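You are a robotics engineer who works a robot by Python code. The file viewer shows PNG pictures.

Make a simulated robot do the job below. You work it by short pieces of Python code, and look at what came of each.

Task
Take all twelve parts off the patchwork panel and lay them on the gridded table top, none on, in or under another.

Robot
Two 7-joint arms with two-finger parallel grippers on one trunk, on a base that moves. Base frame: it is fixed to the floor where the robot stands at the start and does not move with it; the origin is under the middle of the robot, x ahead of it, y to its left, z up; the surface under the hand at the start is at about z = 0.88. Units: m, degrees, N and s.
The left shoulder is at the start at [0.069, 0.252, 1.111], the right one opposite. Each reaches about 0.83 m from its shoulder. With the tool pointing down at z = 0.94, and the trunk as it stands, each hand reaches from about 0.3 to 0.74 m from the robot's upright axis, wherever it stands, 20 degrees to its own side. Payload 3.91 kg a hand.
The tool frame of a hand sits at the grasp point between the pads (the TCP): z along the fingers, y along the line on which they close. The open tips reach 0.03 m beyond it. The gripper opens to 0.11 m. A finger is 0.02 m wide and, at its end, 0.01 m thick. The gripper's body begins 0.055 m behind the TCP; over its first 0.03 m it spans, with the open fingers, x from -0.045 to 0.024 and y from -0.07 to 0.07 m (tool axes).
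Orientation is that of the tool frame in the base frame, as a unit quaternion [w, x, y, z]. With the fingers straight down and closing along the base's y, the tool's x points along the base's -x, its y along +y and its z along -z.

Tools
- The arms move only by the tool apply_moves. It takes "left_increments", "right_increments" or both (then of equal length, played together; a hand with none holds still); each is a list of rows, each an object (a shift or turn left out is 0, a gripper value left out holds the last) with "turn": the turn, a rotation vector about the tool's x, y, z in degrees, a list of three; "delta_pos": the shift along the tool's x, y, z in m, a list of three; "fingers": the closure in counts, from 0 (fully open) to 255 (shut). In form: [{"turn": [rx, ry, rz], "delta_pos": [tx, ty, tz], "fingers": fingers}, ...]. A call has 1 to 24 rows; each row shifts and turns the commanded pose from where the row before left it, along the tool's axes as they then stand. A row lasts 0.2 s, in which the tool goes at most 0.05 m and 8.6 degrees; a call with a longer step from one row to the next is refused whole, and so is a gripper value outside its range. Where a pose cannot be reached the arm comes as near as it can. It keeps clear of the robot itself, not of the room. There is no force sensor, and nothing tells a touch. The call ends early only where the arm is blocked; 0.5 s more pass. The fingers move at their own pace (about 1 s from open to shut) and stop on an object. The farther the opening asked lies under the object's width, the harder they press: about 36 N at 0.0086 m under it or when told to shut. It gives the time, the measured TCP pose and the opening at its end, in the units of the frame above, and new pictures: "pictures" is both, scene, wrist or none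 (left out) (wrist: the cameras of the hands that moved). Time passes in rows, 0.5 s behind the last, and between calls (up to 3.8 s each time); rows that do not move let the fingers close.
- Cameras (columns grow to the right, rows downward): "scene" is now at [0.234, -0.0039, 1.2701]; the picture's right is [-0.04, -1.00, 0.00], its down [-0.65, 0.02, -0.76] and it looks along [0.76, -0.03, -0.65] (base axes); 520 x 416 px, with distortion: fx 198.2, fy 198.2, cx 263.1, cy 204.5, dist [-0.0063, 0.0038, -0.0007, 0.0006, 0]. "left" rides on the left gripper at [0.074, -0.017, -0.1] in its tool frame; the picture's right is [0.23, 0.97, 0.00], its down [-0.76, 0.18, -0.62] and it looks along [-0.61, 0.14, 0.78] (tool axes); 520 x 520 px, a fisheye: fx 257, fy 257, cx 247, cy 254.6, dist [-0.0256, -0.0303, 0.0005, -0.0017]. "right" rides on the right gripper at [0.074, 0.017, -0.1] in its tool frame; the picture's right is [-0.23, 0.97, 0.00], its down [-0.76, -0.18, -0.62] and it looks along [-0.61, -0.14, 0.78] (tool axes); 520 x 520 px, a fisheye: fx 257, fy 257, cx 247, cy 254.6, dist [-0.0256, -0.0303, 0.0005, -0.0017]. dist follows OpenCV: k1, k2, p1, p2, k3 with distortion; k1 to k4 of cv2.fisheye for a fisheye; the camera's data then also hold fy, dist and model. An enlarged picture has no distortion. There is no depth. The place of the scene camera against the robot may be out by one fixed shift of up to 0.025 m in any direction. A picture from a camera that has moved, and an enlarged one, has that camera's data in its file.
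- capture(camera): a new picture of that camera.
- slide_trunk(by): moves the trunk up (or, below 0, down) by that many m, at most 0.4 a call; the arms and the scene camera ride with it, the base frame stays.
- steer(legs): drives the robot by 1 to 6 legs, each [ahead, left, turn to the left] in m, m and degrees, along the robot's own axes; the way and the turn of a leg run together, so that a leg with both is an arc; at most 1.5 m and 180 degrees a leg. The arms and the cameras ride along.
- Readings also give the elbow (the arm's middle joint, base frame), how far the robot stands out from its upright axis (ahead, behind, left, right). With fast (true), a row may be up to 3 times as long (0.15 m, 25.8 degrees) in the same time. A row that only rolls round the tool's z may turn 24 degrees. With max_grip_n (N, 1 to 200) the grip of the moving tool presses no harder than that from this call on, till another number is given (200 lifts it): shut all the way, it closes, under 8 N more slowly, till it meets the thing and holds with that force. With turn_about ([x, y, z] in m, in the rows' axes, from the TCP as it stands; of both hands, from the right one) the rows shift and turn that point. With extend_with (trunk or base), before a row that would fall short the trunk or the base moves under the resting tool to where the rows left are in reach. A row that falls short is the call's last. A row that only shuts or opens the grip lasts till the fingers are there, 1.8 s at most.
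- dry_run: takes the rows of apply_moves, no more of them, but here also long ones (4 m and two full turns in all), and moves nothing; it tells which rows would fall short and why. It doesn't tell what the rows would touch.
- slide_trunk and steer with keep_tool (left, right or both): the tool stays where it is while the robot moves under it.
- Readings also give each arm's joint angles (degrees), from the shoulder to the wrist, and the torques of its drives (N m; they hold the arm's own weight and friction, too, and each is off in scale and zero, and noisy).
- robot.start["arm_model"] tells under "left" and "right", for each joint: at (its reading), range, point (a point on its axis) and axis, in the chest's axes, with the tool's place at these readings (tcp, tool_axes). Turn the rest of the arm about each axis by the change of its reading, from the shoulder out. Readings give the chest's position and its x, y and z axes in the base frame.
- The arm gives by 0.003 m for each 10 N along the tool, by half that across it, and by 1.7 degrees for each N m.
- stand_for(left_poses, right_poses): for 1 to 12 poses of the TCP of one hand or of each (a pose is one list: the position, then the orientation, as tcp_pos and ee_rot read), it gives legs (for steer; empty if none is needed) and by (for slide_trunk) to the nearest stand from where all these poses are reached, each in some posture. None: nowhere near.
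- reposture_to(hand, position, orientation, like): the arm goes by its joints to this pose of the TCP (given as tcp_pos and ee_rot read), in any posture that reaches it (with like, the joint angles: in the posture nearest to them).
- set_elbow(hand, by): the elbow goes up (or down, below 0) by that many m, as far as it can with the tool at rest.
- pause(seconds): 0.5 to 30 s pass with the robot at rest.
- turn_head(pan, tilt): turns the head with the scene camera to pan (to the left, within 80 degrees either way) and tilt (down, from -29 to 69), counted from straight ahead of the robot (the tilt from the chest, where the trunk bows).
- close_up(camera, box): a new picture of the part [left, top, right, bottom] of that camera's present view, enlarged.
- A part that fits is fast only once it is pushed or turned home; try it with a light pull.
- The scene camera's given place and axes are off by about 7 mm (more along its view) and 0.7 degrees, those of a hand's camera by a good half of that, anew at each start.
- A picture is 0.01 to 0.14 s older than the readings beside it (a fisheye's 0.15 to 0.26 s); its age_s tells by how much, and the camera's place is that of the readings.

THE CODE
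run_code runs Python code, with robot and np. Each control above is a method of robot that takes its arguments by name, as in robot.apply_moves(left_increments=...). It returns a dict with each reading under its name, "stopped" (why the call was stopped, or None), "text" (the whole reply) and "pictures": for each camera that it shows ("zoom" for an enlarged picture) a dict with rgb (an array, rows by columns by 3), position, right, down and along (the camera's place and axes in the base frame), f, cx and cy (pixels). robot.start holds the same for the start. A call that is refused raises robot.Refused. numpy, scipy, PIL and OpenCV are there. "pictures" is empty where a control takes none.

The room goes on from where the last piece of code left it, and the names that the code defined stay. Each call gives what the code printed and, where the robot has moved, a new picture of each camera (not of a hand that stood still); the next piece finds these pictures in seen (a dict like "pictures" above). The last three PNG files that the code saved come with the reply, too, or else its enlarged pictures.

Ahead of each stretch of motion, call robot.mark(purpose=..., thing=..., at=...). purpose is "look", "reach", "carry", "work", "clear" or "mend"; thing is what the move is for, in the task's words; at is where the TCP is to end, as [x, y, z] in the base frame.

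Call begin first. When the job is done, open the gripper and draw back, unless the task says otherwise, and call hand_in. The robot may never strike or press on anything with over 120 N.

Request:
begin()

```text
The code runs in /workdir/runs/start0.
clock: 0.0
left_tcp_pos: [0.3341, 0.1507, 1.1612]
left_ee_rot: [0.0, 0.001, 1.0, 0.0]
left_width: 0.1098
left_joint angles: [148.9, 39.6, -75.8, 120.2, 128.0, -104.8, 88.8]
left_joint torques: [12.22, -1.46, 5.35, -3.86, 0.02, 0.01, 0.0]
left_elbow: [0.303, 0.4421, 1.2537]
right_tcp_pos: [0.3872, -0.1931, 1.1172]
right_ee_rot: [0.0, 0.0, 1.0, 0.0]
right_width: 0.1101
right_joint angles: [128.2, 43.2, -62.8, 118.8, -66.1, 115.2, -97.4]
right_joint torques: [14.0, -0.13, 6.27, -1.76, -0.1, -0.01, -0.06]
right_elbow: [0.3225, -0.4567, 1.1659]
trunk travel left (down, up): [-0.375, 0.139]
robot x, y, heading: [0.0027, 0.0009, -0.1]
stands out: [0.435, 0.3, 0.512, 0.535]
chest position: [0.0511, -0.0005, 1.1205]
chest axes: [[0.8749, 0.0, -0.4843], [0.0, 1.0, 0.0], [0.4843, 0.0, 0.8749]]
head pan, tilt: [-2.1, 40.3]
at 0 s; pictures: scene, right, left
```

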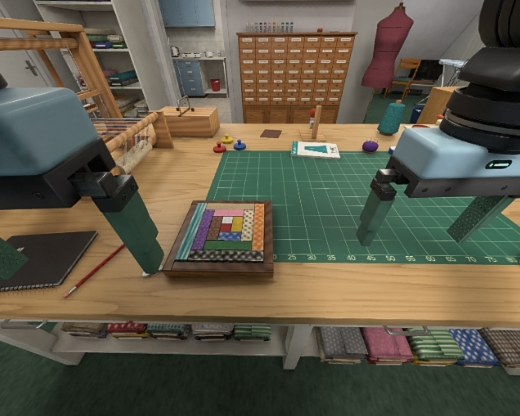

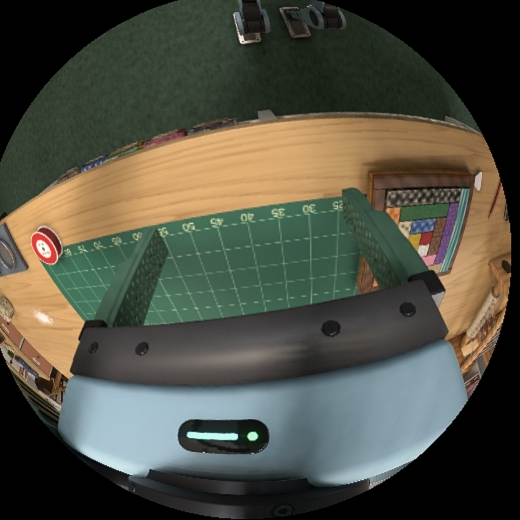

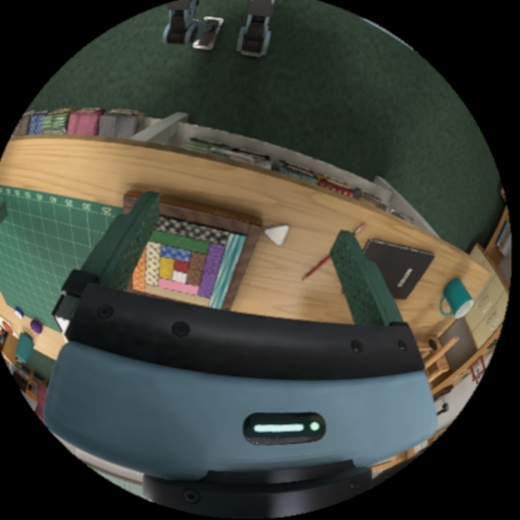

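```python
import numpy as np
from PIL import Image
print(robot.start.keys())
for k,v in robot.start['pictures'].items():
    print(k,{a:b for a,b in v.items() if a!='rgb'})
z=robot.close_up(camera='scene',box=[155,185,285,289])
zs=z['pictures']['zoom']
print({a:b for a,b in zs.items() if a!='rgb'}, zs['rgb'].shape)
z=robot.close_up(camera='left',box=[115,180,275,340])
zl=z['pictures']['zoom']
print({a:b for a,b in zl.items() if a!='rgb'}, zl['rgb'].shape)
z=robot.close_up(camera='right',box=[345,155,495,305])
zr=z['pictures']['zoom']
print({a:b for a,b in zr.items() if a!='rgb'}, zr['rgb'].shape)
print(robot.start['arm_model'])
```

```text
dict_keys(['stopped', 'text', 'clock', 'left_tcp_pos', 'left_ee_rot', 'left_width', 'left_joint angles', 'left_joint torques', 'left_elbow', 'right_tcp_pos', 'right_ee_rot', 'right_width', 'right_joint angles', 'right_joint torques', 'right_elbow', 'trunk travel left (down, up)', 'robot x, y, heading', 'stands out', 'chest position', 'chest axes', 'head pan, tilt', 'pictures', 'arm_model'])
scene {'position': array([ 0.234 , -0.0039,  1.2701]), 'right': array([-0.036 , -0.9994,  0.    ]), 'down': array([-0.6461,  0.0233, -0.7629]), 'along': array([ 0.7624, -0.0275, -0.6465]), 'f': 198.2, 'cx': 263.1, 'cy': 204.5, 'fy': 198.2, 'dist': array([-0.0063,  0.0038, -0.0007,  0.0006,  0.    ]), 'model': 'radial', 'age_s': 0.092}
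right {'position': array([ 0.314 , -0.1778,  1.2183]), 'right': array([ 2.266e-01,  9.739e-01, -8.000e-04]), 'down': array([ 0.7612, -0.1766,  0.624 ]), 'along': array([ 0.6076, -0.142 , -0.7815]), 'f': 257.0, 'cx': 247.0, 'cy': 254.6, 'fy': 257.0, 'dist': array([-0.0256, -0.0303,  0.0005, -0.0017]), 'model': 'fisheye', 'age_s': 0.2}
left {'position': array([0.2596, 0.1328, 1.2617]), 'right': array([-0.2286,  0.9735, -0.0014]), 'down': array([0.7614, 0.1796, 0.6229]), 'along': array([ 0.6066,  0.1413, -0.7823]), 'f': 257.0, 'cx': 247.0, 'cy': 254.6, 'fy': 257.0, 'dist': array([-0.0256, -0.0303,  0.0005, -0.0017]), 'model': 'fisheye', 'age_s': 0.227}
{'position': array([ 0.234 , -0.0039,  1.2701]), 'right': array([-0.036 , -0.9994,  0.    ]), 'down': array([-0.6461,  0.0233, -0.7629]), 'along': array([ 0.7624, -0.0275, -0.6465]), 'f': 790.4, 'cx': 432.7, 'cy': 78.3, 'age_s': 0.092} (417, 520, 3)
{'position': array([0.2596, 0.1328, 1.2617]), 'right': array([-0.2286,  0.9735, -0.0014]), 'down': array([0.7614, 0.1796, 0.6229]), 'along': array([ 0.6066,  0.1413, -0.7823]), 'f': 719.0, 'cx': 434.5, 'cy': 240.5, 'age_s': 0.227} (520, 520, 3)
{'position': array([ 0.314 , -0.1778,  1.2183]), 'right': array([ 2.266e-01,  9.739e-01, -8.000e-04]), 'down': array([ 0.7612, -0.1766,  0.624 ]), 'along': array([ 0.6076, -0.142 , -0.7815]), 'f': 208.2, 'cx': 73.3, 'cy': 446.3, 'age_s': 0.2} (520, 520, 3)
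{'left': {'at': [148.92, 39.63, -75.81, 120.23, 127.98, -104.8, 88.79], 'range': [[-66.0, 170.0], [-23.0, 147.0], [-147.0, 147.0], [2.0, 144.0], [-164.0, 164.0], [-115.0, 115.0], [-172.0, 172.0]], 'point': [[0.02, 0.182, 0.0], [0.02, 0.252, 0.0], [0.0597, 0.3157, 0.0659], [0.1556, 0.4419, 0.2392], [0.1572, 0.3522, 0.2893], [0.1351, 0.1503, 0.3384], [0.1617, 0.1502, 0.2903]], 'axis': [[0.0, -1.0, 0.0], [-0.8564, 0.0, 0.5162], [-0.3976, -0.6379, -0.6596], [0.911, -0.1888, -0.3665], [0.1057, 0.9662, -0.2349], [-0.8748, -0.022, -0.484], [-0.4842, 0.0013, 0.875]], 'slides': [False, False, False, False, False, False, False], 'tcp': [0.2271, 0.1501, 0.1721], 'tool_axes': [[-0.875, -0.0009, -0.4842], [-0.0001, 1.0, -0.0015], [0.4842, -0.0013, -0.875]]}, 'right': {'at': [128.18, 43.19, -62.77, 118.76, -66.11, 115.16, -97.37], 'range': [[-66.0, 170.0], [-23.0, 147.0], [-147.0, 147.0], [2.0, 144.0], [-164.0, 164.0], [-115.0, 115.0], [-172.0, 172.0]], 'point': [[0.02, -0.182, 0.0], [0.02, -0.252, 0.0], [0.0772, -0.3203, 0.045], [0.2166, -0.4603, 0.1721], [0.2242, -0.3807, 0.2366], [0.2024, -0.1932, 0.3261], [0.2291, -0.1932, 0.278]], 'axis': [[0.0, -1.0, 0.0], [0.6181, 0.0, -0.7861], [0.5731, -0.6844, 0.4506], [-0.7958, -0.3336, 0.5053], [-0.1044, 0.8976, 0.4283], [-0.8677, 0.1283, -0.4803], [0.4843, 0.0, -0.8749]], 'slides': [False, False, False, False, False, False, False], 'tcp': [0.2945, -0.1932, 0.1599], 'tool_axes': [[-0.8749, 0.0, -0.4843], [0.0, 1.0, 0.0], [0.4843, 0.0, -0.8749]]}}
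at 0 s; pictures: 002_zoom.png, 003_zoom.png, 004_zoom.png
```

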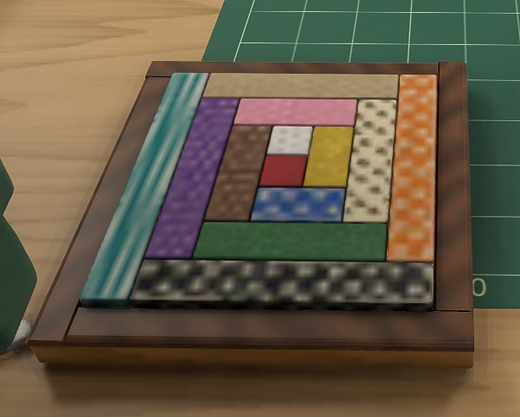

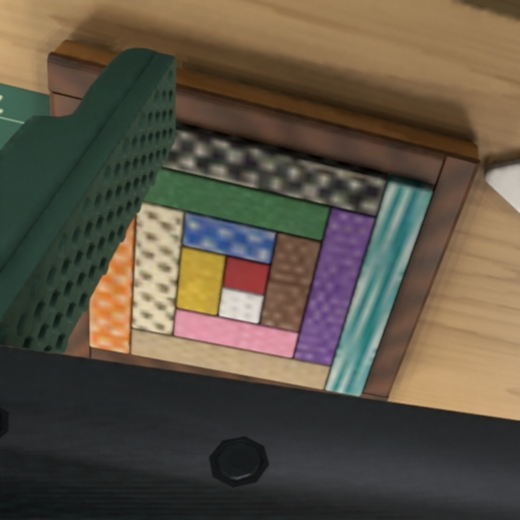

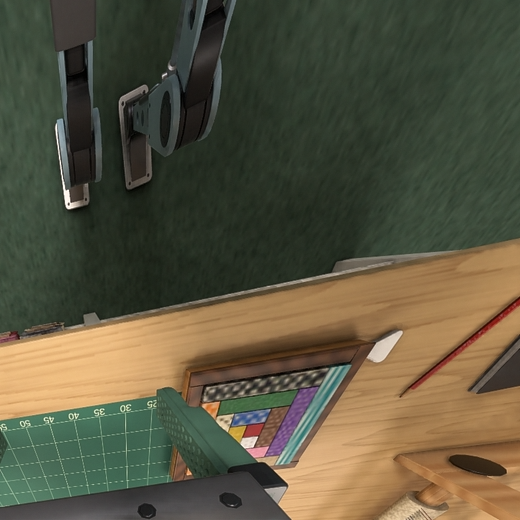

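```python
def save(p,name,s=1):
    im=Image.fromarray(p['rgb'])
    if s!=1: im=im.resize((int(im.width*s),int(im.height*s)),Image.LANCZOS)
    im.save(name)
Z={}
for n,b in dict(a=[155,225,235,289],b=[205,225,285,289],c=[185,192,275,264]).items():
    Z[n]=robot.close_up(camera='scene',box=b)['pictures']['zoom']
    save(Z[n],f'z{n}.png',2)
    print(n,Z[n]['f'],Z[n]['cx'],Z[n]['cy'])
```

```text
a 1281.8 701.7 -132.0
b 1285.7 377.9 -132.8
c 1143.1 451.4 72.4
at 0 s; pictures: za.png, zb.png, zc.png
```

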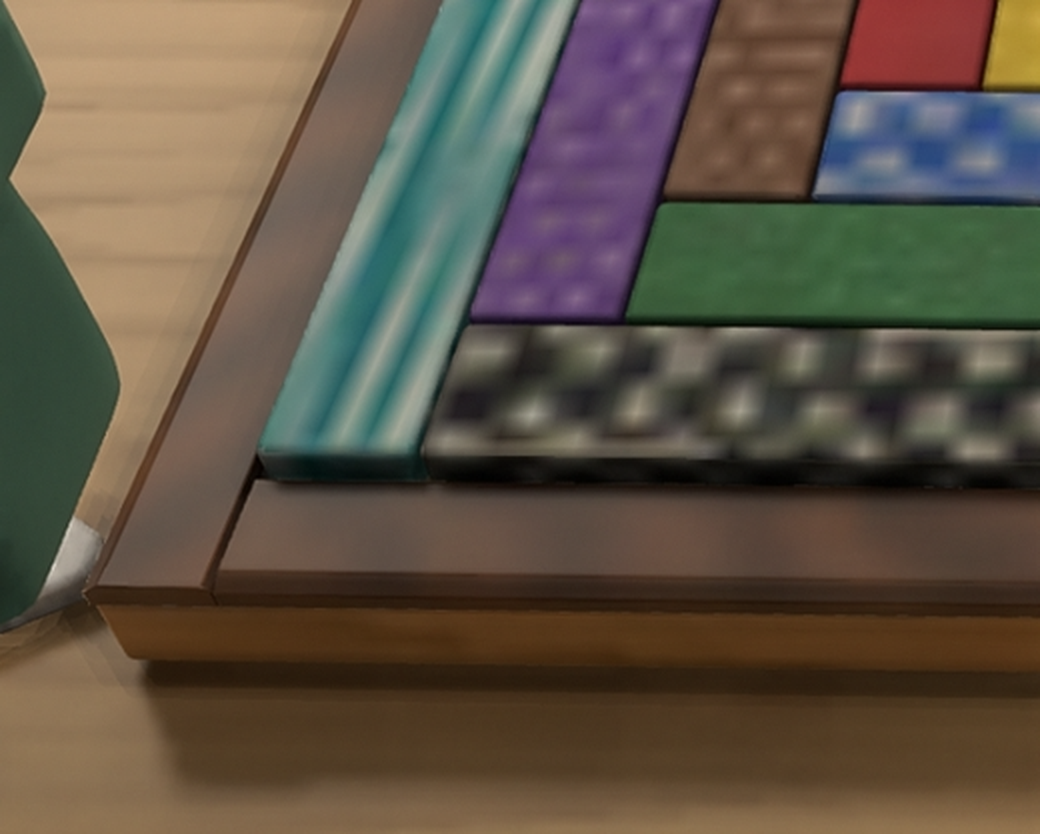

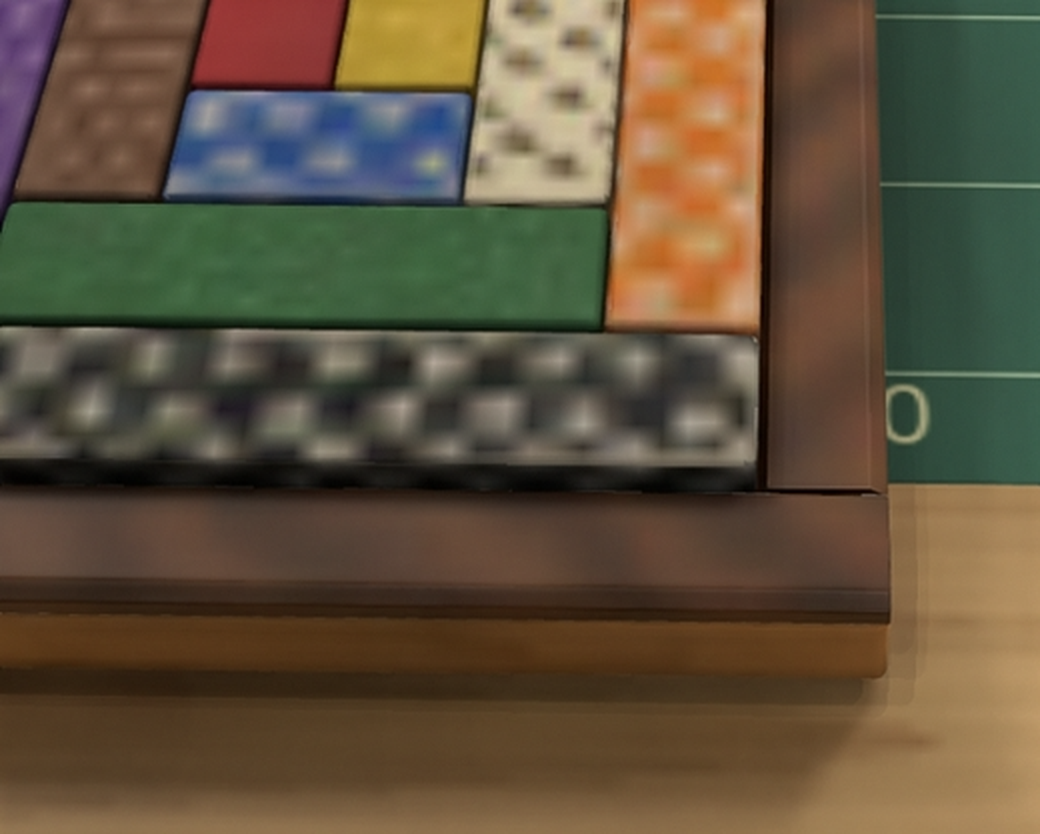

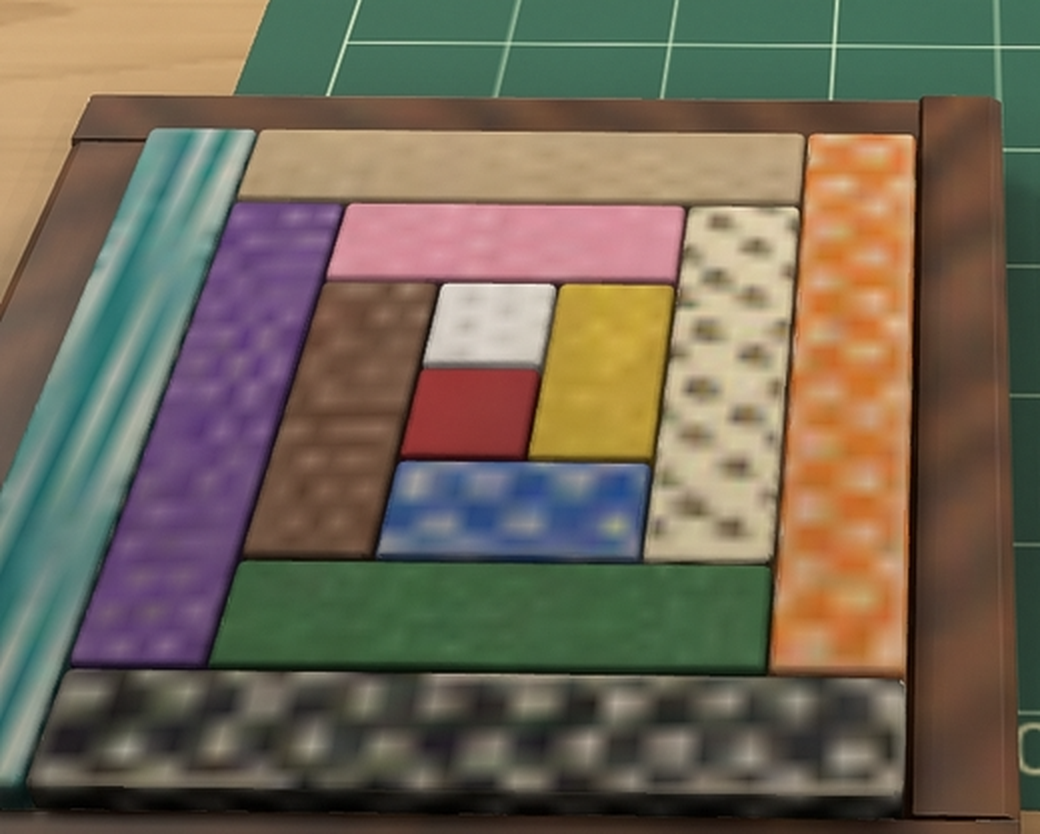

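```python
for n,(c,b) in dict(l1=('left',[195,205,270,280]),l2=('left',[185,250,255,320]),r1=('right',[362,160,482,280])).items():
    Z[n]=robot.close_up(camera=c,box=b)['pictures']['zoom']
    save(Z[n],f'z{n}.png',2)
    print(n,Z[n]['f'],Z[n]['cx'],Z[n]['cy'])
```

```text
l1 1737.7 362.0 344.9
l2 1827.9 461.9 32.9
r1 446.6 -216.9 373.1
at 0 s; pictures: zl1.png, zl2.png, zr1.png
```

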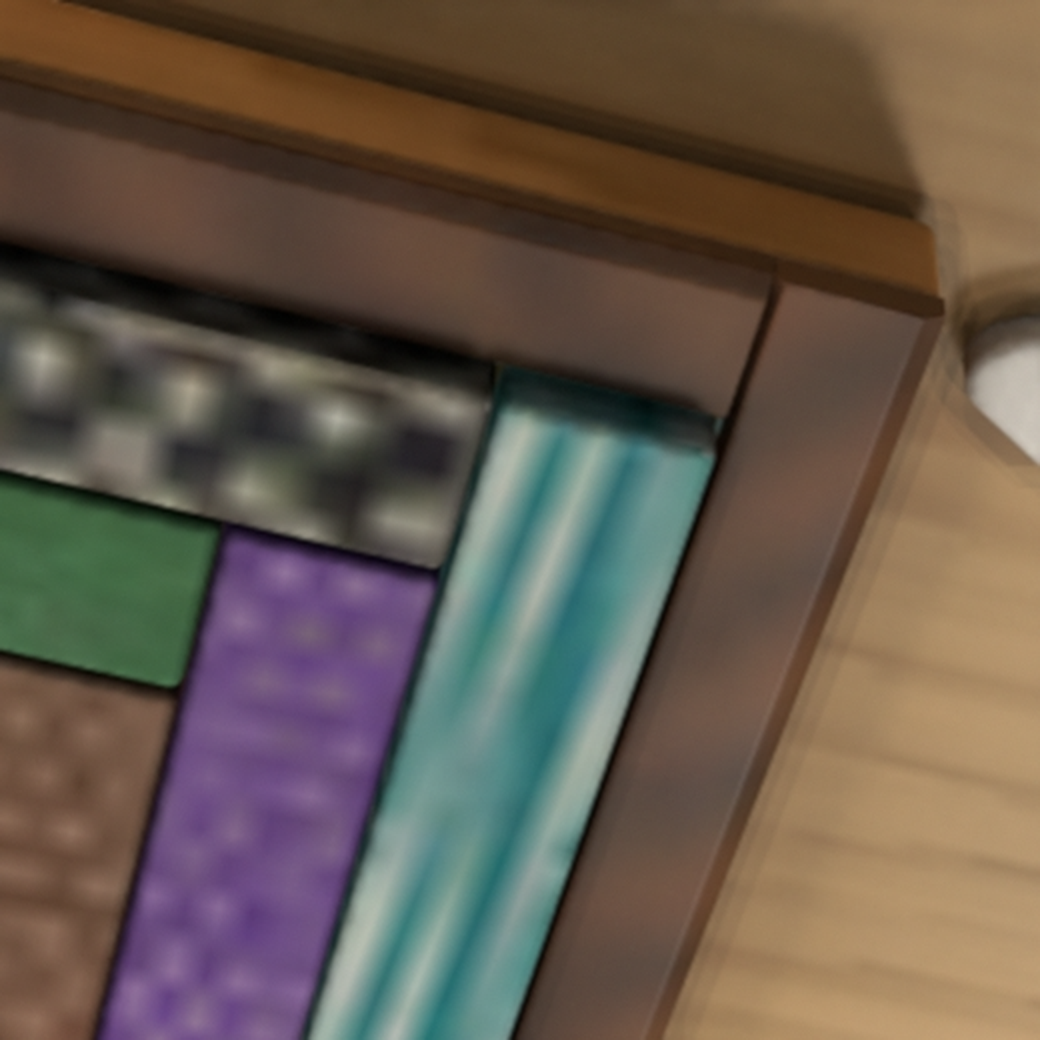

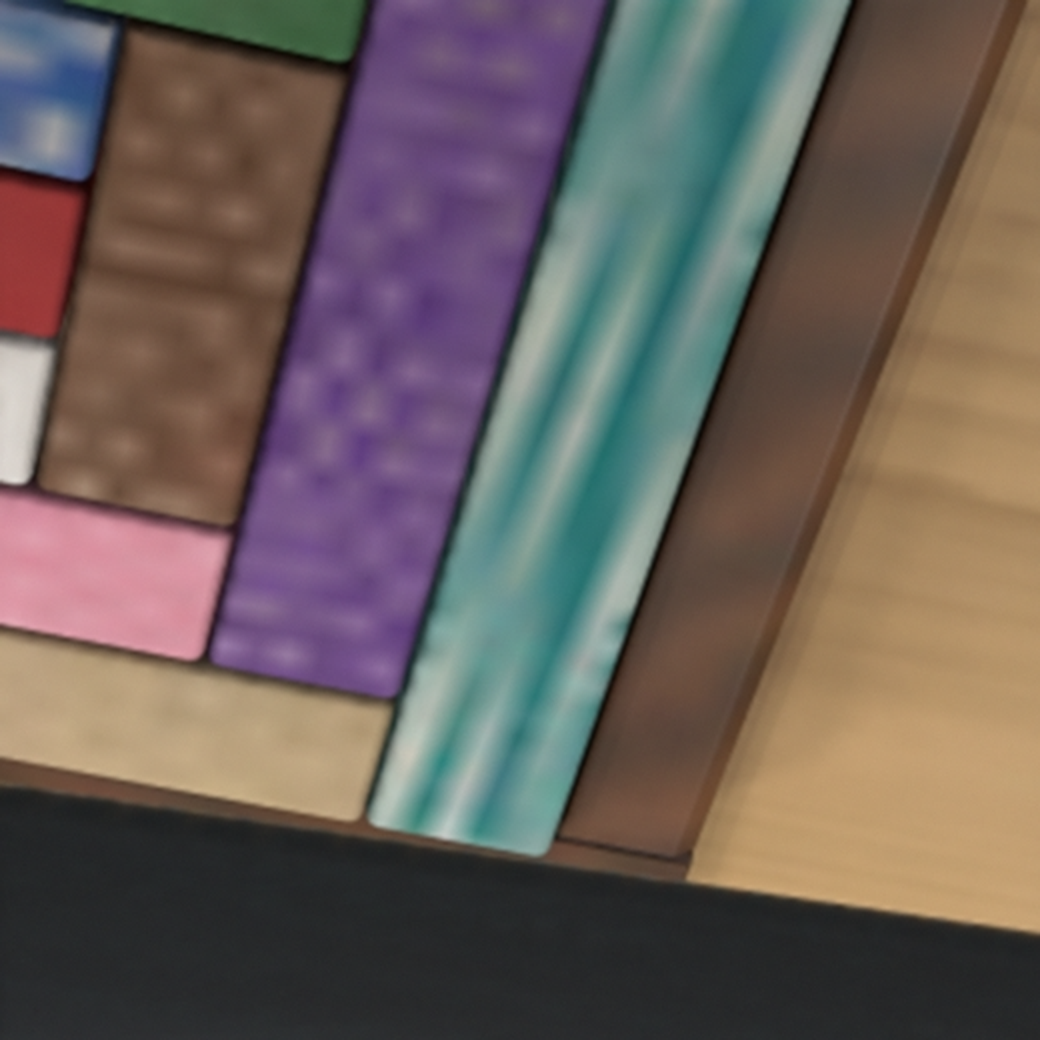

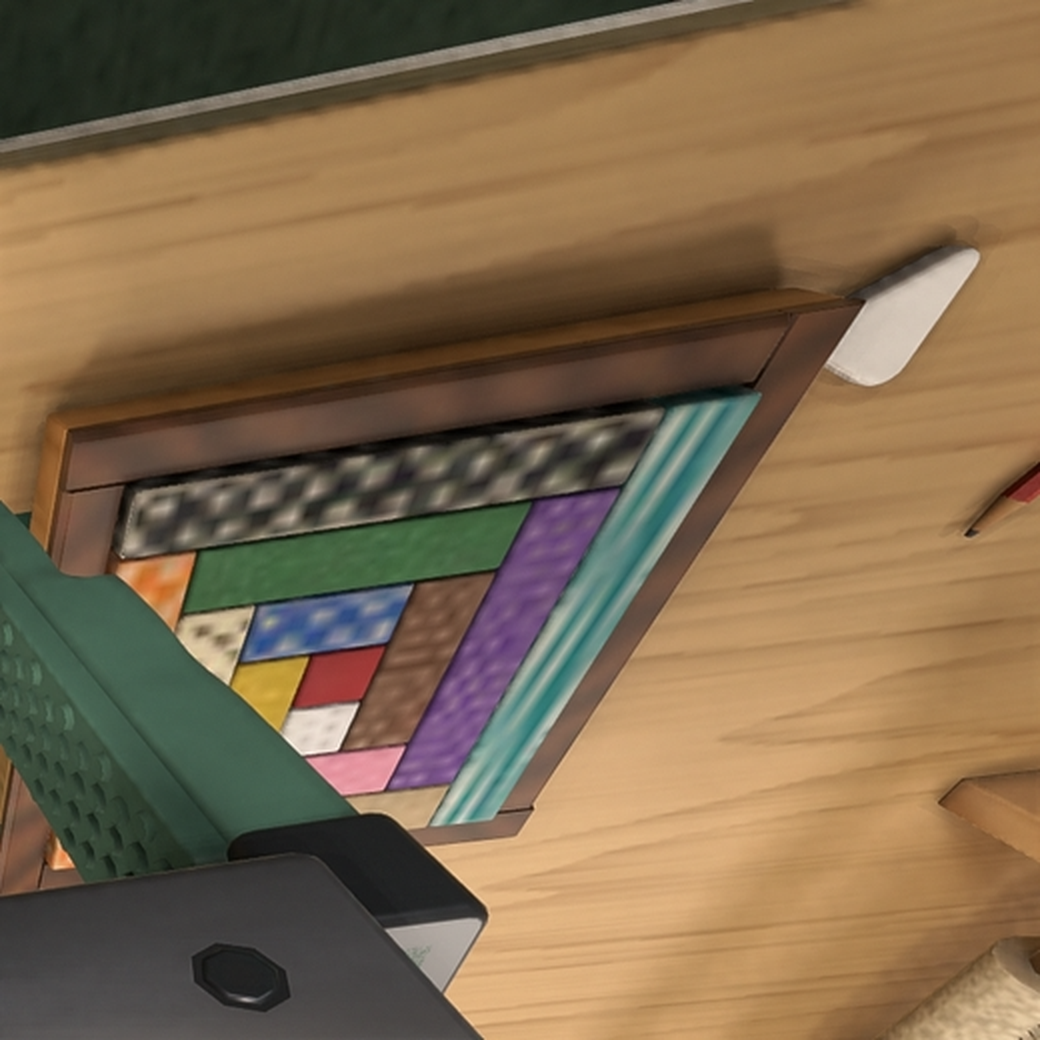

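```python
import cv2
def ray(p,u,v,s=1):
    u=(u+0.5)/s-0.5; v=(v+0.5)/s-0.5
    if p.get('model')=='fisheye':
        K=np.array([[p['f'],0,p['cx']],[0,p['fy'],p['cy']],[0,0,1.]])
        x,y=cv2.fisheye.undistortPoints(np.array([[[u,v]]],float),K,np.array(p['dist'],float))[0,0]
    elif p.get('model')=='radial':
        K=np.array([[p['f'],0,p['cx']],[0,p['fy'],p['cy']],[0,0,1.]])
        x,y=cv2.undistortPoints(np.array([[[u,v]]],float),K,np.array(p['dist'],float))[0,0]
    else:
        x=(u-p['cx'])/p['f']; y=(v-p['cy'])/p['f']
    d=x*p['right']+y*p['down']+p['along']
    return np.array(p['position']),d/np.linalg.norm(d)
def onz(p,u,v,z,s=1):
    o,d=ray(p,u,v,s); return o+d*(z-o[2])/d[2]
def tri(rays):
    A=np.zeros((3,3));b=np.zeros(3)
    for o,d in rays:
        M=np.eye(3)-np.outer(d,d);A+=M;b+=M@o
    x=np.linalg.solve(A,b)
    return x,[round(float(np.linalg.norm(np.cross(x-o,d)))*1000,1) for o,d in rays]
np.set_printoptions(precision=4,suppress=True,linewidth=150)
pts={'teal_nl':[('a',260,453),('l1',716,454),('r1',761,394)],
'teal_fl':[('c',152,129),('l2',548,856),('r1',490,822)],
'teal_fr':[('c',256,130),('l2',368,822),('r1',431,826)],
'pbt':[('a',470,323),('l1',438,571),('r1',620,487)],
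'gpb':[('a',626,322),('l1',222,526),('r1',531,502)],
'gbp':[('a',660,200),('l1',178,690),('r1',496,571)],
'frame_nl':[('a',85,592),('l1',942,313),('r1',863,302)],
'base_nl':[('a',132,658),('l1',932,226),('r1',783,288)],
'railjoin':[('a',213,575),('l1',772,295),('r1',790,320)],
'railjoin_far':[('c',73,141),('l2',691,857),('r1',533,808)],
}
for k,v in pts.items():
    R=[ray(Z[n],u,w,2) for n,u,w in v]
    print(k,'all',*tri(R),'LR',*tri(R[1:]),'SR',*tri([R[0],R[2]]))
S=robot.start['pictures']['scene']
for n,u,v in [('c',152,129),('c',915,135),('a',260,453),('b',757,465),('c',402,457),('c',541,369)]:
    print(onz(Z[n],u,v,0.91,2))
for u,v in [(350,43),(508,44),(672,45),(835,46),(997,47)]:
    print(onz(Z['c'],u,v,0.88,2))
for u,v in [(880,17),(885,185),(887,375),(890,486)]:
    print(onz(Z['b'],u,v,0.88,2))
```

```text
teal_nl all [0.4919 0.1825 0.9113] [9.5, 5.0, 4.8] LR [0.4944 0.1863 0.9135] [0.2, 0.2] SR [0.4822 0.1699 0.9233] [5.8, 5.8]
teal_fl all [0.6859 0.1729 0.9104] [10.5, 4.2, 6.7] LR [0.69   0.1759 0.9132] [1.8, 1.8] SR [0.6723 0.1632 0.9196] [7.9, 7.9]
teal_fr all [0.6818 0.146  0.9121] [10.0, 4.4, 5.9] LR [0.6857 0.1489 0.9147] [1.2, 1.2] SR [0.6681 0.1371 0.9211] [7.3, 7.3]
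pbt all [0.5175 0.1534 0.9109] [9.0, 4.4, 4.9] LR [0.5202 0.1567 0.9132] [0.5, 0.5] SR [0.5083 0.1436 0.9212] [6.0, 6.0]
gpb all [0.5174 0.1263 0.91  ] [8.8, 4.3, 4.7] LR [0.5201 0.1294 0.9122] [0.5, 0.5] SR [0.5086 0.118  0.9196] [5.9, 5.9]
gbp all [0.5444 0.1248 0.9104] [8.7, 4.0, 5.0] LR [0.5472 0.1276 0.9127] [0.8, 0.8] SR [0.5357 0.1174 0.9189] [6.2, 6.2]
frame_nl all [0.4703 0.2054 0.9048] [8.9, 4.7, 4.5] LR [0.4725 0.2091 0.907 ] [0.2, 0.2] SR [0.4618 0.1923 0.9169] [5.3, 5.3]
base_nl all [0.4718 0.2057 0.8816] [8.5, 4.9, 3.9] LR [0.4738 0.2094 0.8835] [0.4, 0.4] SR [0.4631 0.1927 0.8944] [4.8, 4.8]
railjoin all [0.4712 0.1847 0.9065] [8.5, 4.8, 3.9] LR [0.4733 0.1883 0.9085] [0.3, 0.3] SR [0.4627 0.1727 0.9181] [4.8, 4.8]
railjoin_far all [0.6865 0.194  0.906 ] [10.2, 4.3, 6.3] LR [0.6905 0.1974 0.9087] [1.5, 1.5] SR [0.6721 0.1831 0.916 ] [7.5, 7.5]
[0.6715 0.165  0.91  ]
[ 0.6625 -0.0222  0.91  ]
[0.4844 0.1741 0.91  ]
[ 0.4755 -0.0127  0.91  ]
[0.5613 0.0896 0.91  ]
[0.586  0.0626 0.91  ]
[0.7436 0.132  0.88  ]
[0.7416 0.088  0.88  ]
[0.7395 0.0423 0.88  ]
[ 0.7374 -0.003   0.88  ]
[ 0.7353 -0.0481  0.88  ]
[ 0.6025 -0.0429  0.88  ]
[ 0.5578 -0.0406  0.88  ]
[ 0.5137 -0.0377  0.88  ]
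[ 0.4906 -0.0365  0.88  ]
at 0 s; pictures: none, as the robot has not moved
```

```python
for n,(c,b) in dict(f1=('scene',[85,170,195,285]),f2=('scene',[345,160,445,255]),m=('scene',[190,90,520,290])).items():
    Z[n]=robot.close_up(camera=c,box=b)['pictures']['zoom']
    save(Z[n],f'z{n}.png',2)
    print(n,Z[n]['f'],Z[n]['cx'],Z[n]['cy'])
for u,v in [(260,322),(100,315),(450,326),(275,262),(515,264),(225,151),(400,152),(370,147),(315,157)]:
    print((u,v),onz(S,u,v,0.865))
```

```text
f1 716.2 706.4 124.6
f2 868.4 -318.4 194.9
m 312.7 115.6 231.3
(260, 322) [ 0.3735 -0.0031  0.865 ]
(100, 315) [0.3961 0.3024 0.865 ]
(450, 326) [ 0.3542 -0.3512  0.865 ]
(275, 262) [ 0.5012 -0.0416  0.865 ]
(515, 264) [ 0.4755 -0.5994  0.865 ]
(225, 151) [1.1019 0.1418 0.865 ]
(400, 152) [ 1.0621 -0.6641  0.865 ]
(370, 147) [ 1.1204 -0.5503  0.865 ]
(315, 157) [ 1.027  -0.2614  0.865 ]
at 0 s; pictures: zf1.png, zf2.png, zm.png
```

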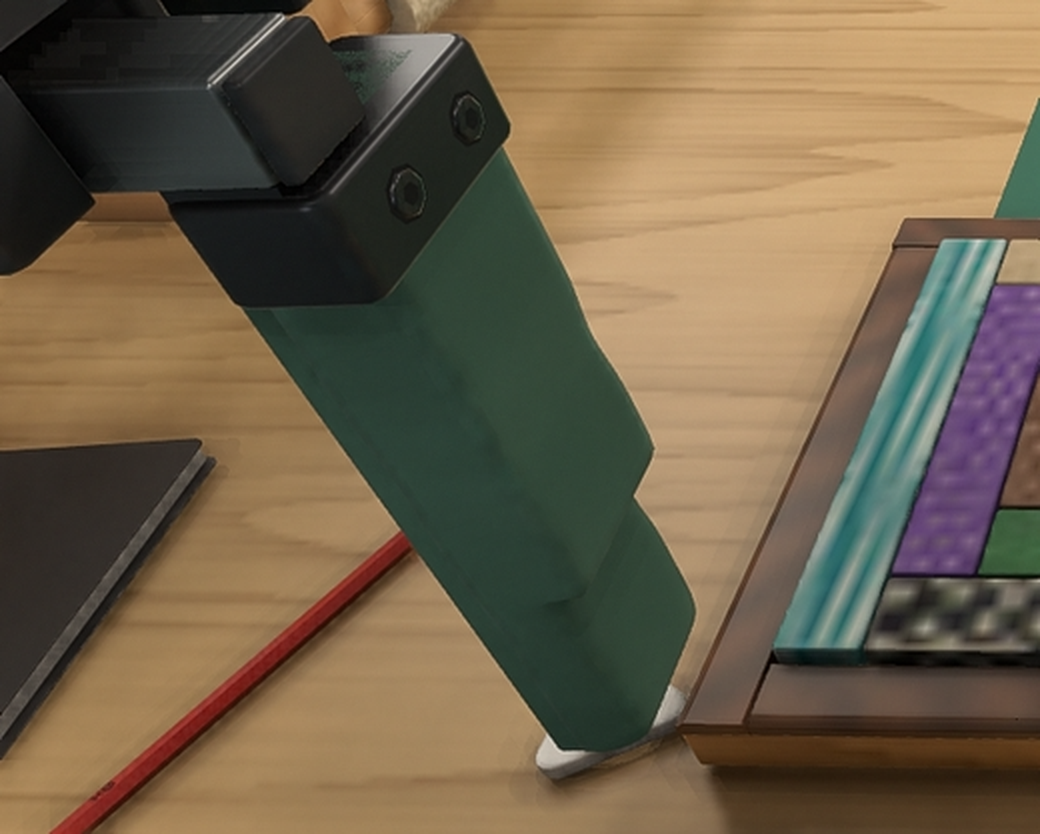

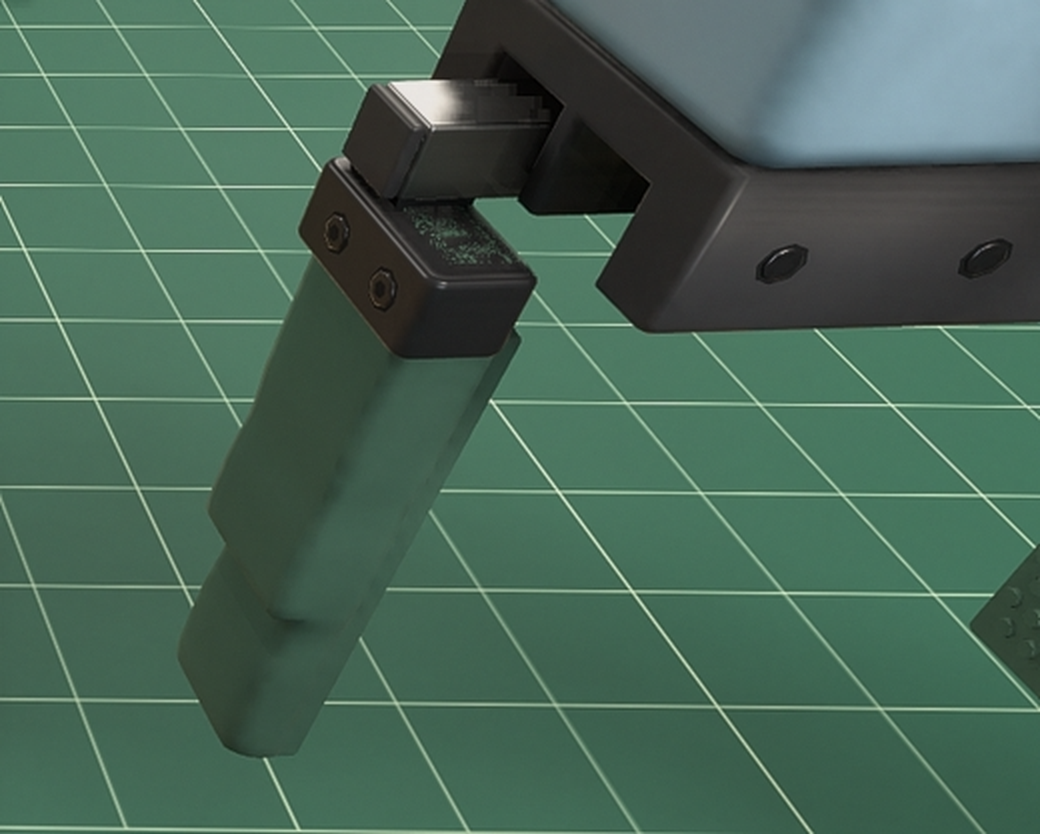

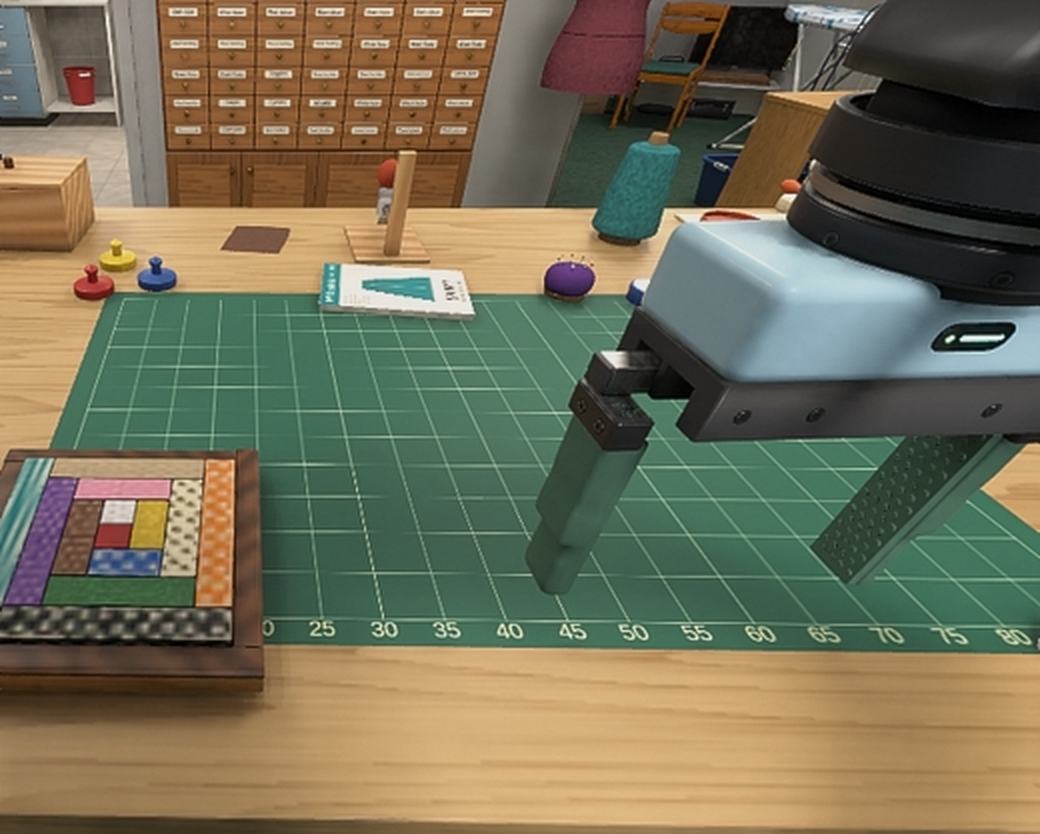

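```python
from scipy.spatial.transform import Rotation as Rot
from PIL import ImageDraw
def q2R(q): return Rot.from_quat([q[1],q[2],q[3],q[0]]).as_matrix()
def R2q(R):
    q=Rot.from_matrix(R).as_quat(); return [float(q[3]),float(q[0]),float(q[1]),float(q[2])]
def proj(p,X,s=1):
    X=np.atleast_2d(X)-p['position']
    c=np.stack([X@p['right'],X@p['down'],X@p['along']],1)
    if p.get('model')=='fisheye':
        r=np.hypot(c[:,0],c[:,1]);th=np.arctan2(r,c[:,2]);k=p['dist']
        td=th*(1+k[0]*th**2+k[1]*th**4+k[2]*th**6+k[3]*th**8)
        uv=np.stack([p['f']*td*c[:,0]/r+p['cx'],p['fy']*td*c[:,1]/r+p['cy']],1)
    elif p.get('model')=='radial':
        K=np.array([[p['f'],0,p['cx']],[0,p['fy'],p['cy']],[0,0,1.]])
        uv=cv2.projectPoints(c,np.zeros(3),np.zeros(3),K,np.array(p['dist'],float))[0][:,0]
    else:
        uv=np.stack([p['f']*c[:,0]/c[:,2]+p['cx'],p['f']*c[:,1]/c[:,2]+p['cy']],1)
    return (uv+0.5)*s-0.5
def overlay(p,polys,name,s=2,col=(255,0,0)):
    im=Image.fromarray(p['rgb']);im=im.resize((im.width*s,im.height*s),Image.LANCZOS);d=ImageDraw.Draw(im)
    for P in polys:
        P=np.array(P)
        Q=np.concatenate([np.linspace(P[i],P[i+1],8) for i in range(len(P)-1)])
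        d.line([tuple(x) for x in proj(p,Q,s)],fill=col,width=1)
    im.save(name)
def fingerpolys(pos,R,w):
    out=[]
    for sg in (1,-1):
        a=sg*w/2;b=sg*(w/2+0.01)
        out.append([[.01,a,-.04],[.01,a,.03],[-.01,a,.03],[-.01,a,-.04]])
        out.append([[.01,a,.03],[.01,b,.03],[-.01,b,.03],[-.01,a,.03]])
        out.append([[.01,b,.03],[.01,b,.01]]);out.append([[-.01,b,.03],[-.01,b,.01]])
    return [np.array(P)@R.T+pos for P in out]
st=robot.start
for h,n in (('left','fl'),('right','fr')):
    Z[n]=robot.close_up(camera=h,box=[110,130,410,430])['pictures']['zoom']
    overlay(Z[n],fingerpolys(np.array(st[h+'_tcp_pos']),q2R(st[h+'_ee_rot']),st[h+'_width']),n+'.png')
overlay(Z['m'],fingerpolys(np.array(st['right_tcp_pos']),q2R(st['right_ee_rot']),.11),'fm.png')
def Rdown(a,lean=0):
    # tool x points along heading a (deg); lean turns about tool y
    a=np.radians(a);x=np.array([np.cos(a),np.sin(a),0]);z=np.array([0,0,-1.]);y=np.cross(z,x)
    return np.stack([x,y,z],1)@Rot.from_rotvec([0,np.radians(lean),0]).as_matrix()
def pose(p,R): return [float(x) for x in p]+R2q(R)
L=[pose([.70,.162,.937],Rdown(-3)),pose([.70,.162,1.0],Rdown(-3)),pose([.70,-.07,.917],Rdown(87)),pose([.50,.17,.937],Rdown(87)),pose([.69,0,.937],Rdown(-3)),pose([.52,-.06,.917],Rdown(87))]
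Rr=[pose([.48,.173,.937],Rdown(-3)),pose([.48,.173,1.0],Rdown(-3)),pose([.70,-.28,.917],Rdown(87)),pose([.50,-.01,.937],Rdown(87)),pose([.52,-.28,.917],Rdown(87))]
print(robot.stand_for(left_poses=L,right_poses=Rr)['text'])
```

```text
legs: [[0.3, 0.15, 0.0], [0.0, 0.0, -15.0]]
by: 0.1
at 0 s; pictures: scene, fl.png, fr.png, fm.png
```

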